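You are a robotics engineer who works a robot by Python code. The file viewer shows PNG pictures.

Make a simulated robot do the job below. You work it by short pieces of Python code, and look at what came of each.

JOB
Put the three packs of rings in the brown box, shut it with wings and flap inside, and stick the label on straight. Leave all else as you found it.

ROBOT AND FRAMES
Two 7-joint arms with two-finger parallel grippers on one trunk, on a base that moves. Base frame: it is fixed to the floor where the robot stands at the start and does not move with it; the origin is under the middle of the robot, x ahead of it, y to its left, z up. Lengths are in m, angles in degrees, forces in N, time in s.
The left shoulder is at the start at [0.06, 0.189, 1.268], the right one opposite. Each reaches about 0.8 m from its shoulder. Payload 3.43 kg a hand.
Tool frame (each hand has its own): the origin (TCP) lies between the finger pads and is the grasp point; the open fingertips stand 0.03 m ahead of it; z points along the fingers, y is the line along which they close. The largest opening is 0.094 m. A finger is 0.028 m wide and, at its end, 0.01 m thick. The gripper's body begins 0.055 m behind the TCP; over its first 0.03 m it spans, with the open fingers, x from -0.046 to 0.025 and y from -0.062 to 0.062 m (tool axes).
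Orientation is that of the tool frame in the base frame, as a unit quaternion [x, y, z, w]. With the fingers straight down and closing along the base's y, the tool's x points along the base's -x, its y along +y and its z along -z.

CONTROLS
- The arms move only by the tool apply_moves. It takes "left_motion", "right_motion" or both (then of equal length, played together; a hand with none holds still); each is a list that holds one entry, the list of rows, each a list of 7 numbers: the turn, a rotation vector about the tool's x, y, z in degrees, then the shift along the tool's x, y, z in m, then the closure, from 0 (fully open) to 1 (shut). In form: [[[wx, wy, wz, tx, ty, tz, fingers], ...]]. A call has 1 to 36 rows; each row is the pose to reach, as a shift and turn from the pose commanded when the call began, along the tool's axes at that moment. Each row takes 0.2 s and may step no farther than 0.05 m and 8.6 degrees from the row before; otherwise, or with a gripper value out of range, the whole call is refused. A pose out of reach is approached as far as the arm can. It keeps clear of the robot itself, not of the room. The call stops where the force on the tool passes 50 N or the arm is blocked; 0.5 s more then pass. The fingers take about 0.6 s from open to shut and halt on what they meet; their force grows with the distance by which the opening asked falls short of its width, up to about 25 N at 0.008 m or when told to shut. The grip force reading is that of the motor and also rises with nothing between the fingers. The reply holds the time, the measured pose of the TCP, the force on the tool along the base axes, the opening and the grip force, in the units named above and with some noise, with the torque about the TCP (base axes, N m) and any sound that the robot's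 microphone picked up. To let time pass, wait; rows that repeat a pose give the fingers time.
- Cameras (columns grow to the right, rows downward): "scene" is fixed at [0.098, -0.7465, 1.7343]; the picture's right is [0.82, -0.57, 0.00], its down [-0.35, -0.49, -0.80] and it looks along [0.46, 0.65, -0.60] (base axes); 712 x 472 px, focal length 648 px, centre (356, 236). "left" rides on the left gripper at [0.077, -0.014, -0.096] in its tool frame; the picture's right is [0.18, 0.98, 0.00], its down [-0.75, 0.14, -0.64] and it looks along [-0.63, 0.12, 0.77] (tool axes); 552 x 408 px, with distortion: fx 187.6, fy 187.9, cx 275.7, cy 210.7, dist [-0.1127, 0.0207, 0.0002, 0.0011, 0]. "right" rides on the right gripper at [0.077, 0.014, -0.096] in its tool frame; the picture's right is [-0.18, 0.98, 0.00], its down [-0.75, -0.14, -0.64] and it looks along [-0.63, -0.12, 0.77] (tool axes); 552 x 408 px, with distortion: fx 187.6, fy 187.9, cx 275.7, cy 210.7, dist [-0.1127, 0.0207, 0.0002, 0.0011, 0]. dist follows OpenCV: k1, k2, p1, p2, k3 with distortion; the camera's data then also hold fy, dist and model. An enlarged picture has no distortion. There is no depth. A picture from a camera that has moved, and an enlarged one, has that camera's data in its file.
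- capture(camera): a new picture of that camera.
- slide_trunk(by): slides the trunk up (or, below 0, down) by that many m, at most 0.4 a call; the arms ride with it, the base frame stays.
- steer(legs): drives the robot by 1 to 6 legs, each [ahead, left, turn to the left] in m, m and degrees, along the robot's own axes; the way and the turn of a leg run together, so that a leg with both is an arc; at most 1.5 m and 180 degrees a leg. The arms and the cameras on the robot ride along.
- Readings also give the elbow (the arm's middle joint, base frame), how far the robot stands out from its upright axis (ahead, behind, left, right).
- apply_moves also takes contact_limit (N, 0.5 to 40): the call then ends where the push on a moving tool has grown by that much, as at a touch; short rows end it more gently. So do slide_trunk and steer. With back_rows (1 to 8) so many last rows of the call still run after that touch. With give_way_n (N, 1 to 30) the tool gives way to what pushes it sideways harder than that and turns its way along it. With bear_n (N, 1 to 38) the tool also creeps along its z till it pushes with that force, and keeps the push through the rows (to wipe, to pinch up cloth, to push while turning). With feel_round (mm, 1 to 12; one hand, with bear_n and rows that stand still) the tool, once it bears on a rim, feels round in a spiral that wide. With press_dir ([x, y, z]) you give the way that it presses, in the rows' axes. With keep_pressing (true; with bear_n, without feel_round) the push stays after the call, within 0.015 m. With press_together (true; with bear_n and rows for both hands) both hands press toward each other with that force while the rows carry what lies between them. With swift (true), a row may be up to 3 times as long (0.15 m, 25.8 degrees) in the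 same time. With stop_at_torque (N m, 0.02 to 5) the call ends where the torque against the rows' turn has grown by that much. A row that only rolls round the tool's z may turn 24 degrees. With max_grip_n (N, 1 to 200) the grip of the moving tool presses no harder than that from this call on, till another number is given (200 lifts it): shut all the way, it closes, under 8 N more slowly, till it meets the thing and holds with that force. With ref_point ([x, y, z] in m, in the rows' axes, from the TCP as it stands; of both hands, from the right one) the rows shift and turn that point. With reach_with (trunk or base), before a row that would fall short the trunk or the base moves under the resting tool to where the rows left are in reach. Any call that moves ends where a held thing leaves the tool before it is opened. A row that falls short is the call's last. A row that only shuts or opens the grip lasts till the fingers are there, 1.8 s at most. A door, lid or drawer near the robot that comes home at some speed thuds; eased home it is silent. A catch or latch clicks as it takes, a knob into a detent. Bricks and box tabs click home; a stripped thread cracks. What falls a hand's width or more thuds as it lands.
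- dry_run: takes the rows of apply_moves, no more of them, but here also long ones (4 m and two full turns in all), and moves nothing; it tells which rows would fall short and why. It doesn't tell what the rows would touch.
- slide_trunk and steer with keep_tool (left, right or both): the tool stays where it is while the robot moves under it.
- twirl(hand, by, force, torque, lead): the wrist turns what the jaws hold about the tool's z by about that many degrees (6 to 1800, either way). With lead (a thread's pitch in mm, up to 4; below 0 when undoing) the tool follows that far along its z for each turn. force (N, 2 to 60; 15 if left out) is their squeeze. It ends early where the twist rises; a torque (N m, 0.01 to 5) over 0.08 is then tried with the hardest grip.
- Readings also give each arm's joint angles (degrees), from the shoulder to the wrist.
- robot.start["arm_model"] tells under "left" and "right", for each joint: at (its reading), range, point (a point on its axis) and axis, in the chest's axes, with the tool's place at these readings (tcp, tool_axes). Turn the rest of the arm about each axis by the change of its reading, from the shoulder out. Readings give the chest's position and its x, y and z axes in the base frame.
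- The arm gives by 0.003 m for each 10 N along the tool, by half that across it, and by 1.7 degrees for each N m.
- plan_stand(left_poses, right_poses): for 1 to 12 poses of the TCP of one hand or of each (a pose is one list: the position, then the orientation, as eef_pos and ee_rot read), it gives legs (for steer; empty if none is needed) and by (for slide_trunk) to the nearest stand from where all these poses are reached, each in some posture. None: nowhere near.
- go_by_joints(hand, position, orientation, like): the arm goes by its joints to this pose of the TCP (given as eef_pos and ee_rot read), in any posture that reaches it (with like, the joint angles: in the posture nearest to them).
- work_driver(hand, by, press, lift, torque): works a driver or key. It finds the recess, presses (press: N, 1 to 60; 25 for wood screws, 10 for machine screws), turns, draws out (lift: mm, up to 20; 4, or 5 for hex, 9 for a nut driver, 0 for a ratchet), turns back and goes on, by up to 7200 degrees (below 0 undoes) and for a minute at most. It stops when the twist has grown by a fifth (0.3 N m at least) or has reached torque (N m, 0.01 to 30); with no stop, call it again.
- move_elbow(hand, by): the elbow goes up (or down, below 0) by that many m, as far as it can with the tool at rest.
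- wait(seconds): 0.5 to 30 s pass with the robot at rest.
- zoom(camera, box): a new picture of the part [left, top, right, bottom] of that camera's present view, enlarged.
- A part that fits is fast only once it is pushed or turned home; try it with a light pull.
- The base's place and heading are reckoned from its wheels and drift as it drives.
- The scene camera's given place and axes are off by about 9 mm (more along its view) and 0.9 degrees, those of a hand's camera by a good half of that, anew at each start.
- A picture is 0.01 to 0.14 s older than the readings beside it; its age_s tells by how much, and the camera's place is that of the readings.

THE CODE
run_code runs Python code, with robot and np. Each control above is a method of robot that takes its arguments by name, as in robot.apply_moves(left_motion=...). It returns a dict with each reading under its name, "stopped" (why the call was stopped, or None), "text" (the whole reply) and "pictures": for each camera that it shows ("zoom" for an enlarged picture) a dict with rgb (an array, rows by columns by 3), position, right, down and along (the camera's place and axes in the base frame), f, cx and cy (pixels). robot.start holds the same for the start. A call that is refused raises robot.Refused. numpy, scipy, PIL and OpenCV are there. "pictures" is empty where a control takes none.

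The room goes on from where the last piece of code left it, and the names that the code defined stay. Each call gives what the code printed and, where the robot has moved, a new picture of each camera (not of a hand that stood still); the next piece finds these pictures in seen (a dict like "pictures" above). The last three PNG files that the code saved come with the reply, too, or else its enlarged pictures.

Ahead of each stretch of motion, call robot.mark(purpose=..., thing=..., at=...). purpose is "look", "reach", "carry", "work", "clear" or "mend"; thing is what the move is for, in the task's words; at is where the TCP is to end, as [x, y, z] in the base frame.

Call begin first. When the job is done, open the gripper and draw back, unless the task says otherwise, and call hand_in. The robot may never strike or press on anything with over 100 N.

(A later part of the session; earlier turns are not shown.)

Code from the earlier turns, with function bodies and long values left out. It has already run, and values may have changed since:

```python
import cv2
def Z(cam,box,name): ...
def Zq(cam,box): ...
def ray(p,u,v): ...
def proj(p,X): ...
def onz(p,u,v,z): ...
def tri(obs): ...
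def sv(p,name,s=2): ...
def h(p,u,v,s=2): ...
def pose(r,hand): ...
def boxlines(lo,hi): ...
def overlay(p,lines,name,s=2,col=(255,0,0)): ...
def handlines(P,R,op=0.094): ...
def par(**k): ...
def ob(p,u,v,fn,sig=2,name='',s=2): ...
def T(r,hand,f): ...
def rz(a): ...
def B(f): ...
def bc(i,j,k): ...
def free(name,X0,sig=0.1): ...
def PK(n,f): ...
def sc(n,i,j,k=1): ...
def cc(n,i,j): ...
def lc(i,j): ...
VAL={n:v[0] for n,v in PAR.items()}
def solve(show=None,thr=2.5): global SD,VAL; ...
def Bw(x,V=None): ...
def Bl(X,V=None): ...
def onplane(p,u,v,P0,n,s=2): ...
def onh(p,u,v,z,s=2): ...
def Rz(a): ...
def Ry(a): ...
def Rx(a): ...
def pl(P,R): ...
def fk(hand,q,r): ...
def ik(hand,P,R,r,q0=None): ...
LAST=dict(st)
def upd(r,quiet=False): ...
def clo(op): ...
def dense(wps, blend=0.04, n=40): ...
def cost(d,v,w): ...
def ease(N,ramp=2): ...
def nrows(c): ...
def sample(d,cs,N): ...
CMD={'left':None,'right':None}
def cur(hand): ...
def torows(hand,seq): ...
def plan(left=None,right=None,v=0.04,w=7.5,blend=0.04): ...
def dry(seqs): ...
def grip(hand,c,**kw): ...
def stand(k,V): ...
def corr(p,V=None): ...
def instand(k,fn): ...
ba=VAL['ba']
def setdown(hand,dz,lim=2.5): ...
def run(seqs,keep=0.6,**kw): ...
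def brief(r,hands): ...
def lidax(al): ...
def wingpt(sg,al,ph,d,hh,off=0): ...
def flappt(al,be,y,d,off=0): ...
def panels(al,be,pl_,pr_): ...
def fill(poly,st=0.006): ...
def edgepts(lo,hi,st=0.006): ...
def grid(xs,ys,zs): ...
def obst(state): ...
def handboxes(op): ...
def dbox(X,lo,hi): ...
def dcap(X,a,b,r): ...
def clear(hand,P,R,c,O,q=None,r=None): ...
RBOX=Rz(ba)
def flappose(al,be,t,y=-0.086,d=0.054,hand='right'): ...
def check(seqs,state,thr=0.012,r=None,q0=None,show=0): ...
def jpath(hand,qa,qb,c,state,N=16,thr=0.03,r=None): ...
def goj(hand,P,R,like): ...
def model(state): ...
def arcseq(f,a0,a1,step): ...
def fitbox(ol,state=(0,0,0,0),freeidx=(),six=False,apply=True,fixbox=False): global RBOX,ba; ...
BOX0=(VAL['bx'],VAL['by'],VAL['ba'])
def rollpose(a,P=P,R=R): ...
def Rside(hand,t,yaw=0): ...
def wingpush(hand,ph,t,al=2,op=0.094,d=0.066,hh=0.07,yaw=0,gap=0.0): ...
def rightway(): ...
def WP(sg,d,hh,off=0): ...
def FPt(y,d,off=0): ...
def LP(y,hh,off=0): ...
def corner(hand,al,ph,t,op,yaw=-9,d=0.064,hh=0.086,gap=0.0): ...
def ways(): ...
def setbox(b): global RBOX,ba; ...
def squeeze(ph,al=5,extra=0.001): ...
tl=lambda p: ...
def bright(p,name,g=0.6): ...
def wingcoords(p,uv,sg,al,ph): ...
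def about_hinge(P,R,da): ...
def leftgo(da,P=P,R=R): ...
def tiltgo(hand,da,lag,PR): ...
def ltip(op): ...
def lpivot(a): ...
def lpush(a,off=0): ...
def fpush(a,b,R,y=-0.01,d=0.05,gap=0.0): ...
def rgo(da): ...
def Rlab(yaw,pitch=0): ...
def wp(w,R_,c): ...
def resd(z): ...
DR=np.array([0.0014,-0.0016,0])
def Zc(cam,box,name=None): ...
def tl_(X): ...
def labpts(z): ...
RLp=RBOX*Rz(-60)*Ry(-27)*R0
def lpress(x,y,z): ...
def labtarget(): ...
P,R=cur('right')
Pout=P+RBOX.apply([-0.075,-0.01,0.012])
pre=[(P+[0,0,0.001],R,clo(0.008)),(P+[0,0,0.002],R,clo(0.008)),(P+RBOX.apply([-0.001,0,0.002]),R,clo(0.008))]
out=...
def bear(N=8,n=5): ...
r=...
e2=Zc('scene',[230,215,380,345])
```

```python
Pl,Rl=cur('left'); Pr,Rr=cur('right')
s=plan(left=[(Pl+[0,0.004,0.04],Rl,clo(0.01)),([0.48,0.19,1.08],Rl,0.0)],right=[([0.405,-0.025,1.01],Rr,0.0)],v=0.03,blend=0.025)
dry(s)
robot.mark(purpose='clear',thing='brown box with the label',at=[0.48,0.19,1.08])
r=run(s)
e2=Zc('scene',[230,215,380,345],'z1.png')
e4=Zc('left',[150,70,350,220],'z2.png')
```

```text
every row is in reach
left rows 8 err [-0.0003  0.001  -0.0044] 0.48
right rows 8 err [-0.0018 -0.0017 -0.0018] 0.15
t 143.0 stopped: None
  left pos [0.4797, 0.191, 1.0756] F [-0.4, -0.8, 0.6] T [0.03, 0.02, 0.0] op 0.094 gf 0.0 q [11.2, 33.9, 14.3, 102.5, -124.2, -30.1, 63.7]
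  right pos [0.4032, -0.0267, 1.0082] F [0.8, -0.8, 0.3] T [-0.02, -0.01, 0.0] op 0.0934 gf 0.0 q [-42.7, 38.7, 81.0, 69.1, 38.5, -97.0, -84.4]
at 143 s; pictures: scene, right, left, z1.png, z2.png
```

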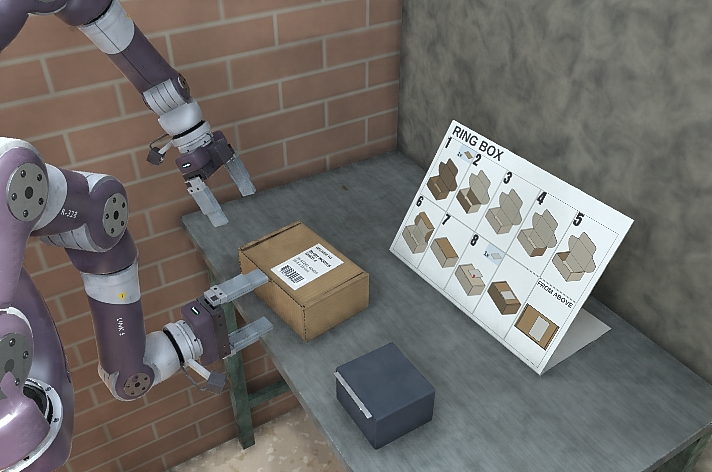

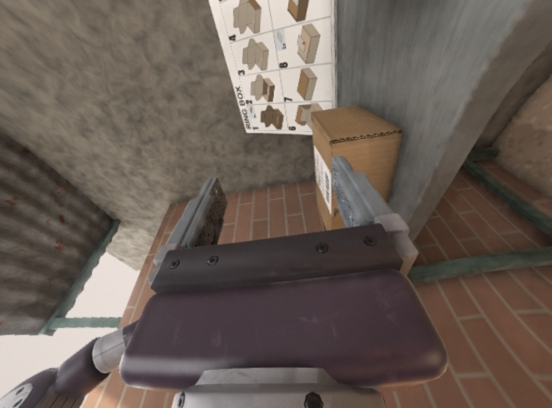

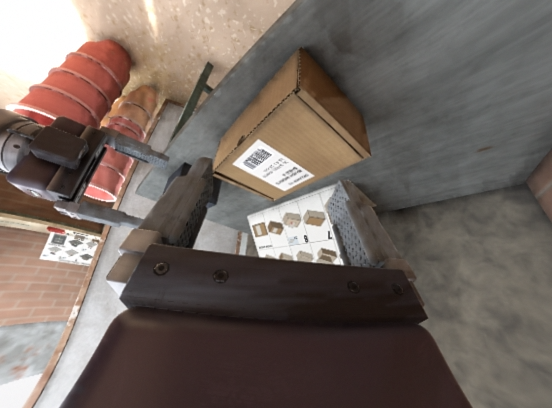

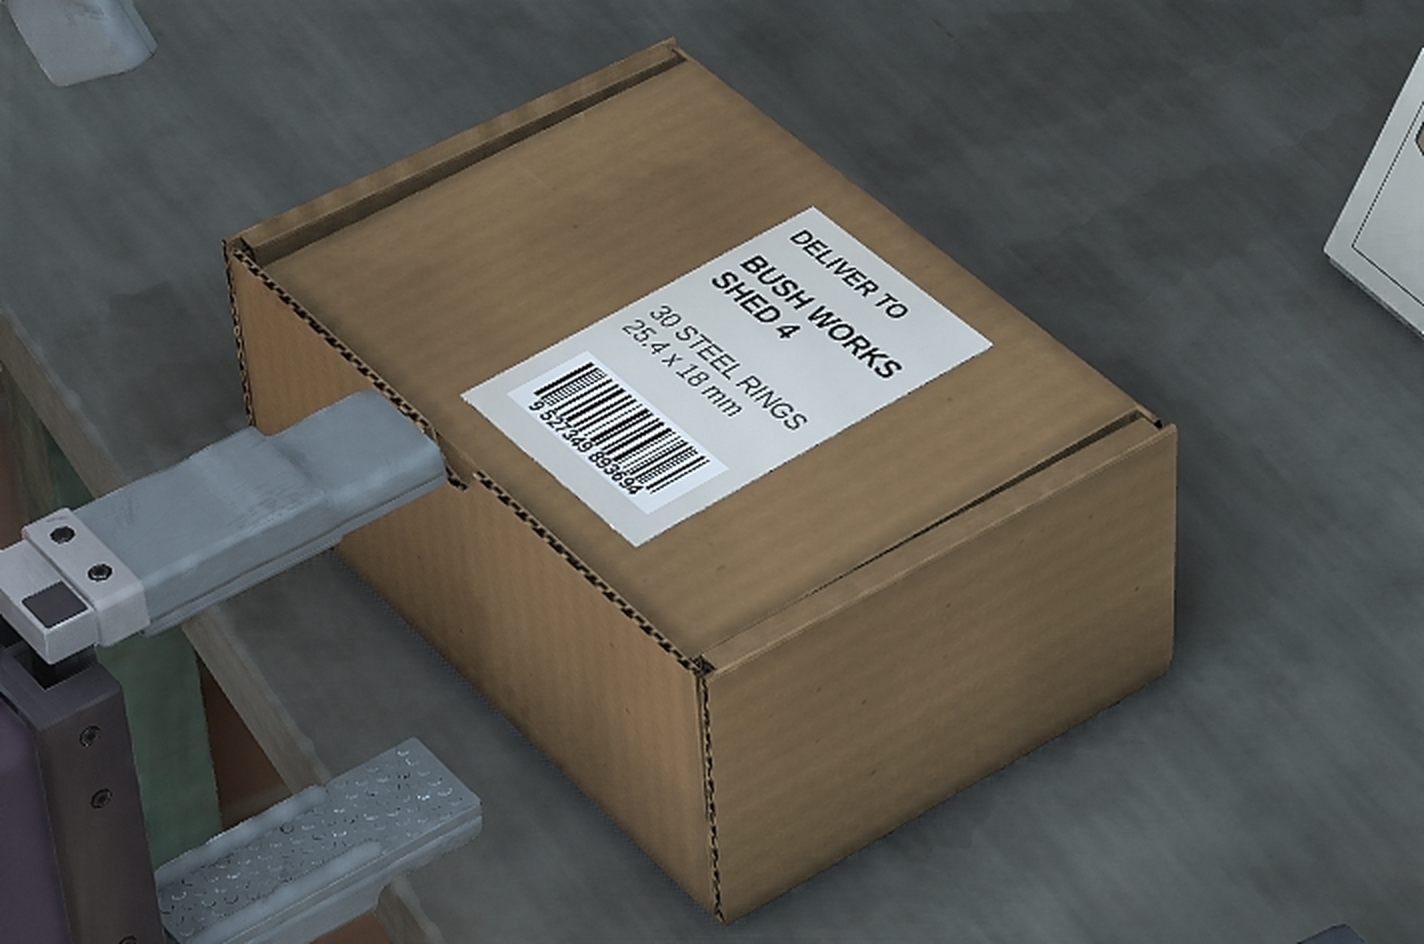

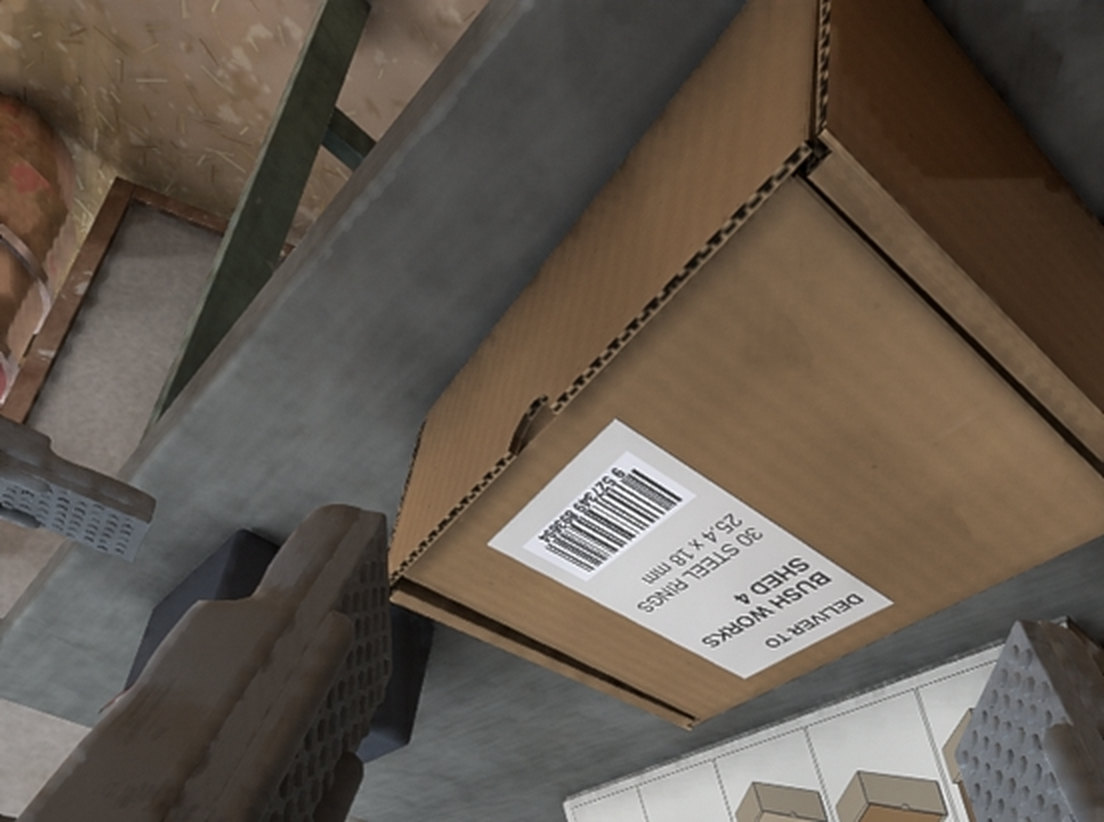

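```python
ce2,ce4=corr(e2),corr(e4)
C=np.array([Bl(tri([h(ce2,*a),h(ce4,*b)])[0]) for a,b in (((459,396),(616,419)),((636,547),(486,544)),((993,345),(745,679)),((813,207),(893,602)))]); print(C,C.mean(0))
d=(C[2]+C[3]-C[0]-C[1]); w=(C[0]+C[3]-C[1]-C[2]); print('angle',np.degrees(np.arctan2(d[1],d[0])),np.degrees(np.arctan2(-w[0],w[1])))
r=robot.wait(seconds=3)
e6=Zc('scene',[230,215,380,345],'z1.png')
print('change',np.abs(cv2.GaussianBlur(e6['rgb'],(5,5),0).astype(int)-cv2.GaussianBlur(e2['rgb'],(5,5),0)).max())
print('box moved',np.hypot(VAL['bx']+DR[0]-BOX0[0],VAL['by']+DR[1]-BOX0[1]),ba-BOX0[2])
```

```text
[[-0.0578  0.0193  0.0805]
 [-0.0572 -0.0571  0.0809]
 [ 0.0569 -0.0552  0.0849]
 [ 0.056   0.0207  0.0847]] [-0.0005 -0.0181  0.0828]
angle 0.8308972108559981 0.5769938898209973
change 28
box moved 0.01703384718227326 8.007255450211435
at 146 s; pictures: scene, z1.png
```

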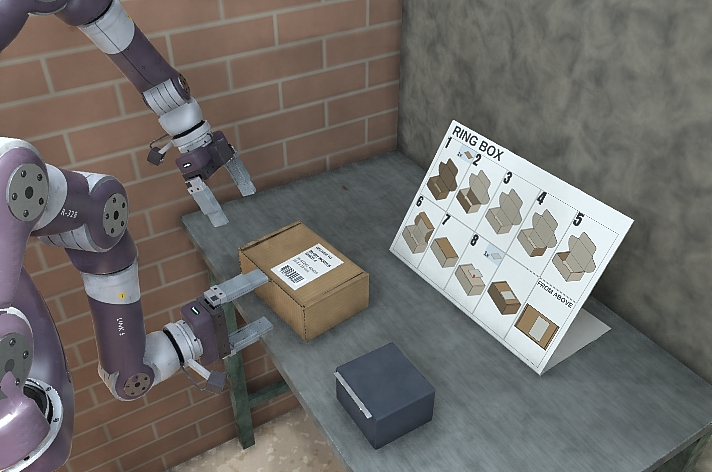

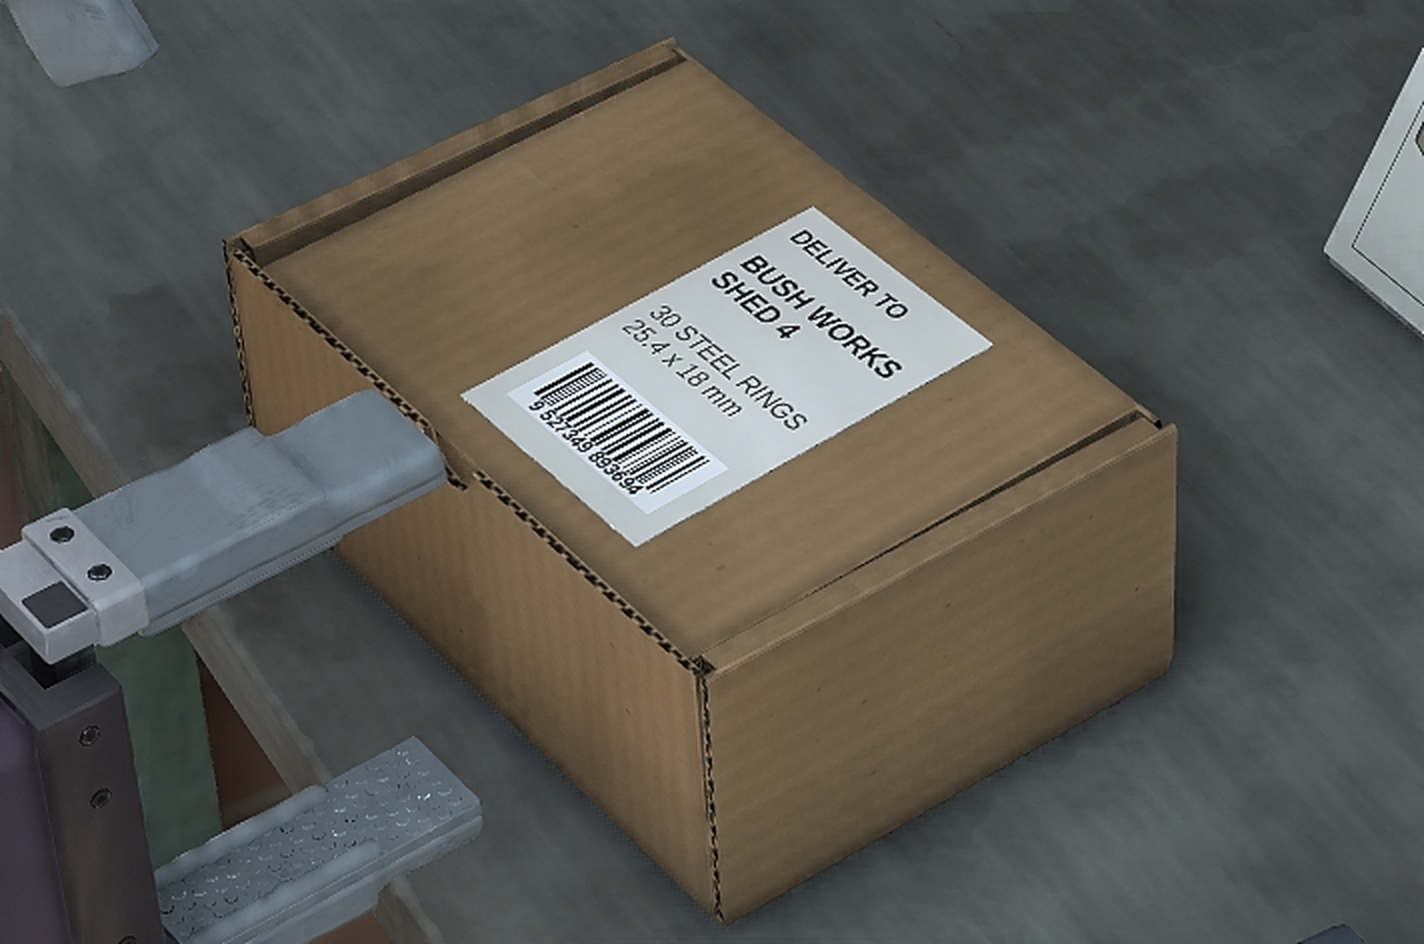

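Request:
hand_in()

```text
Handed in.
```

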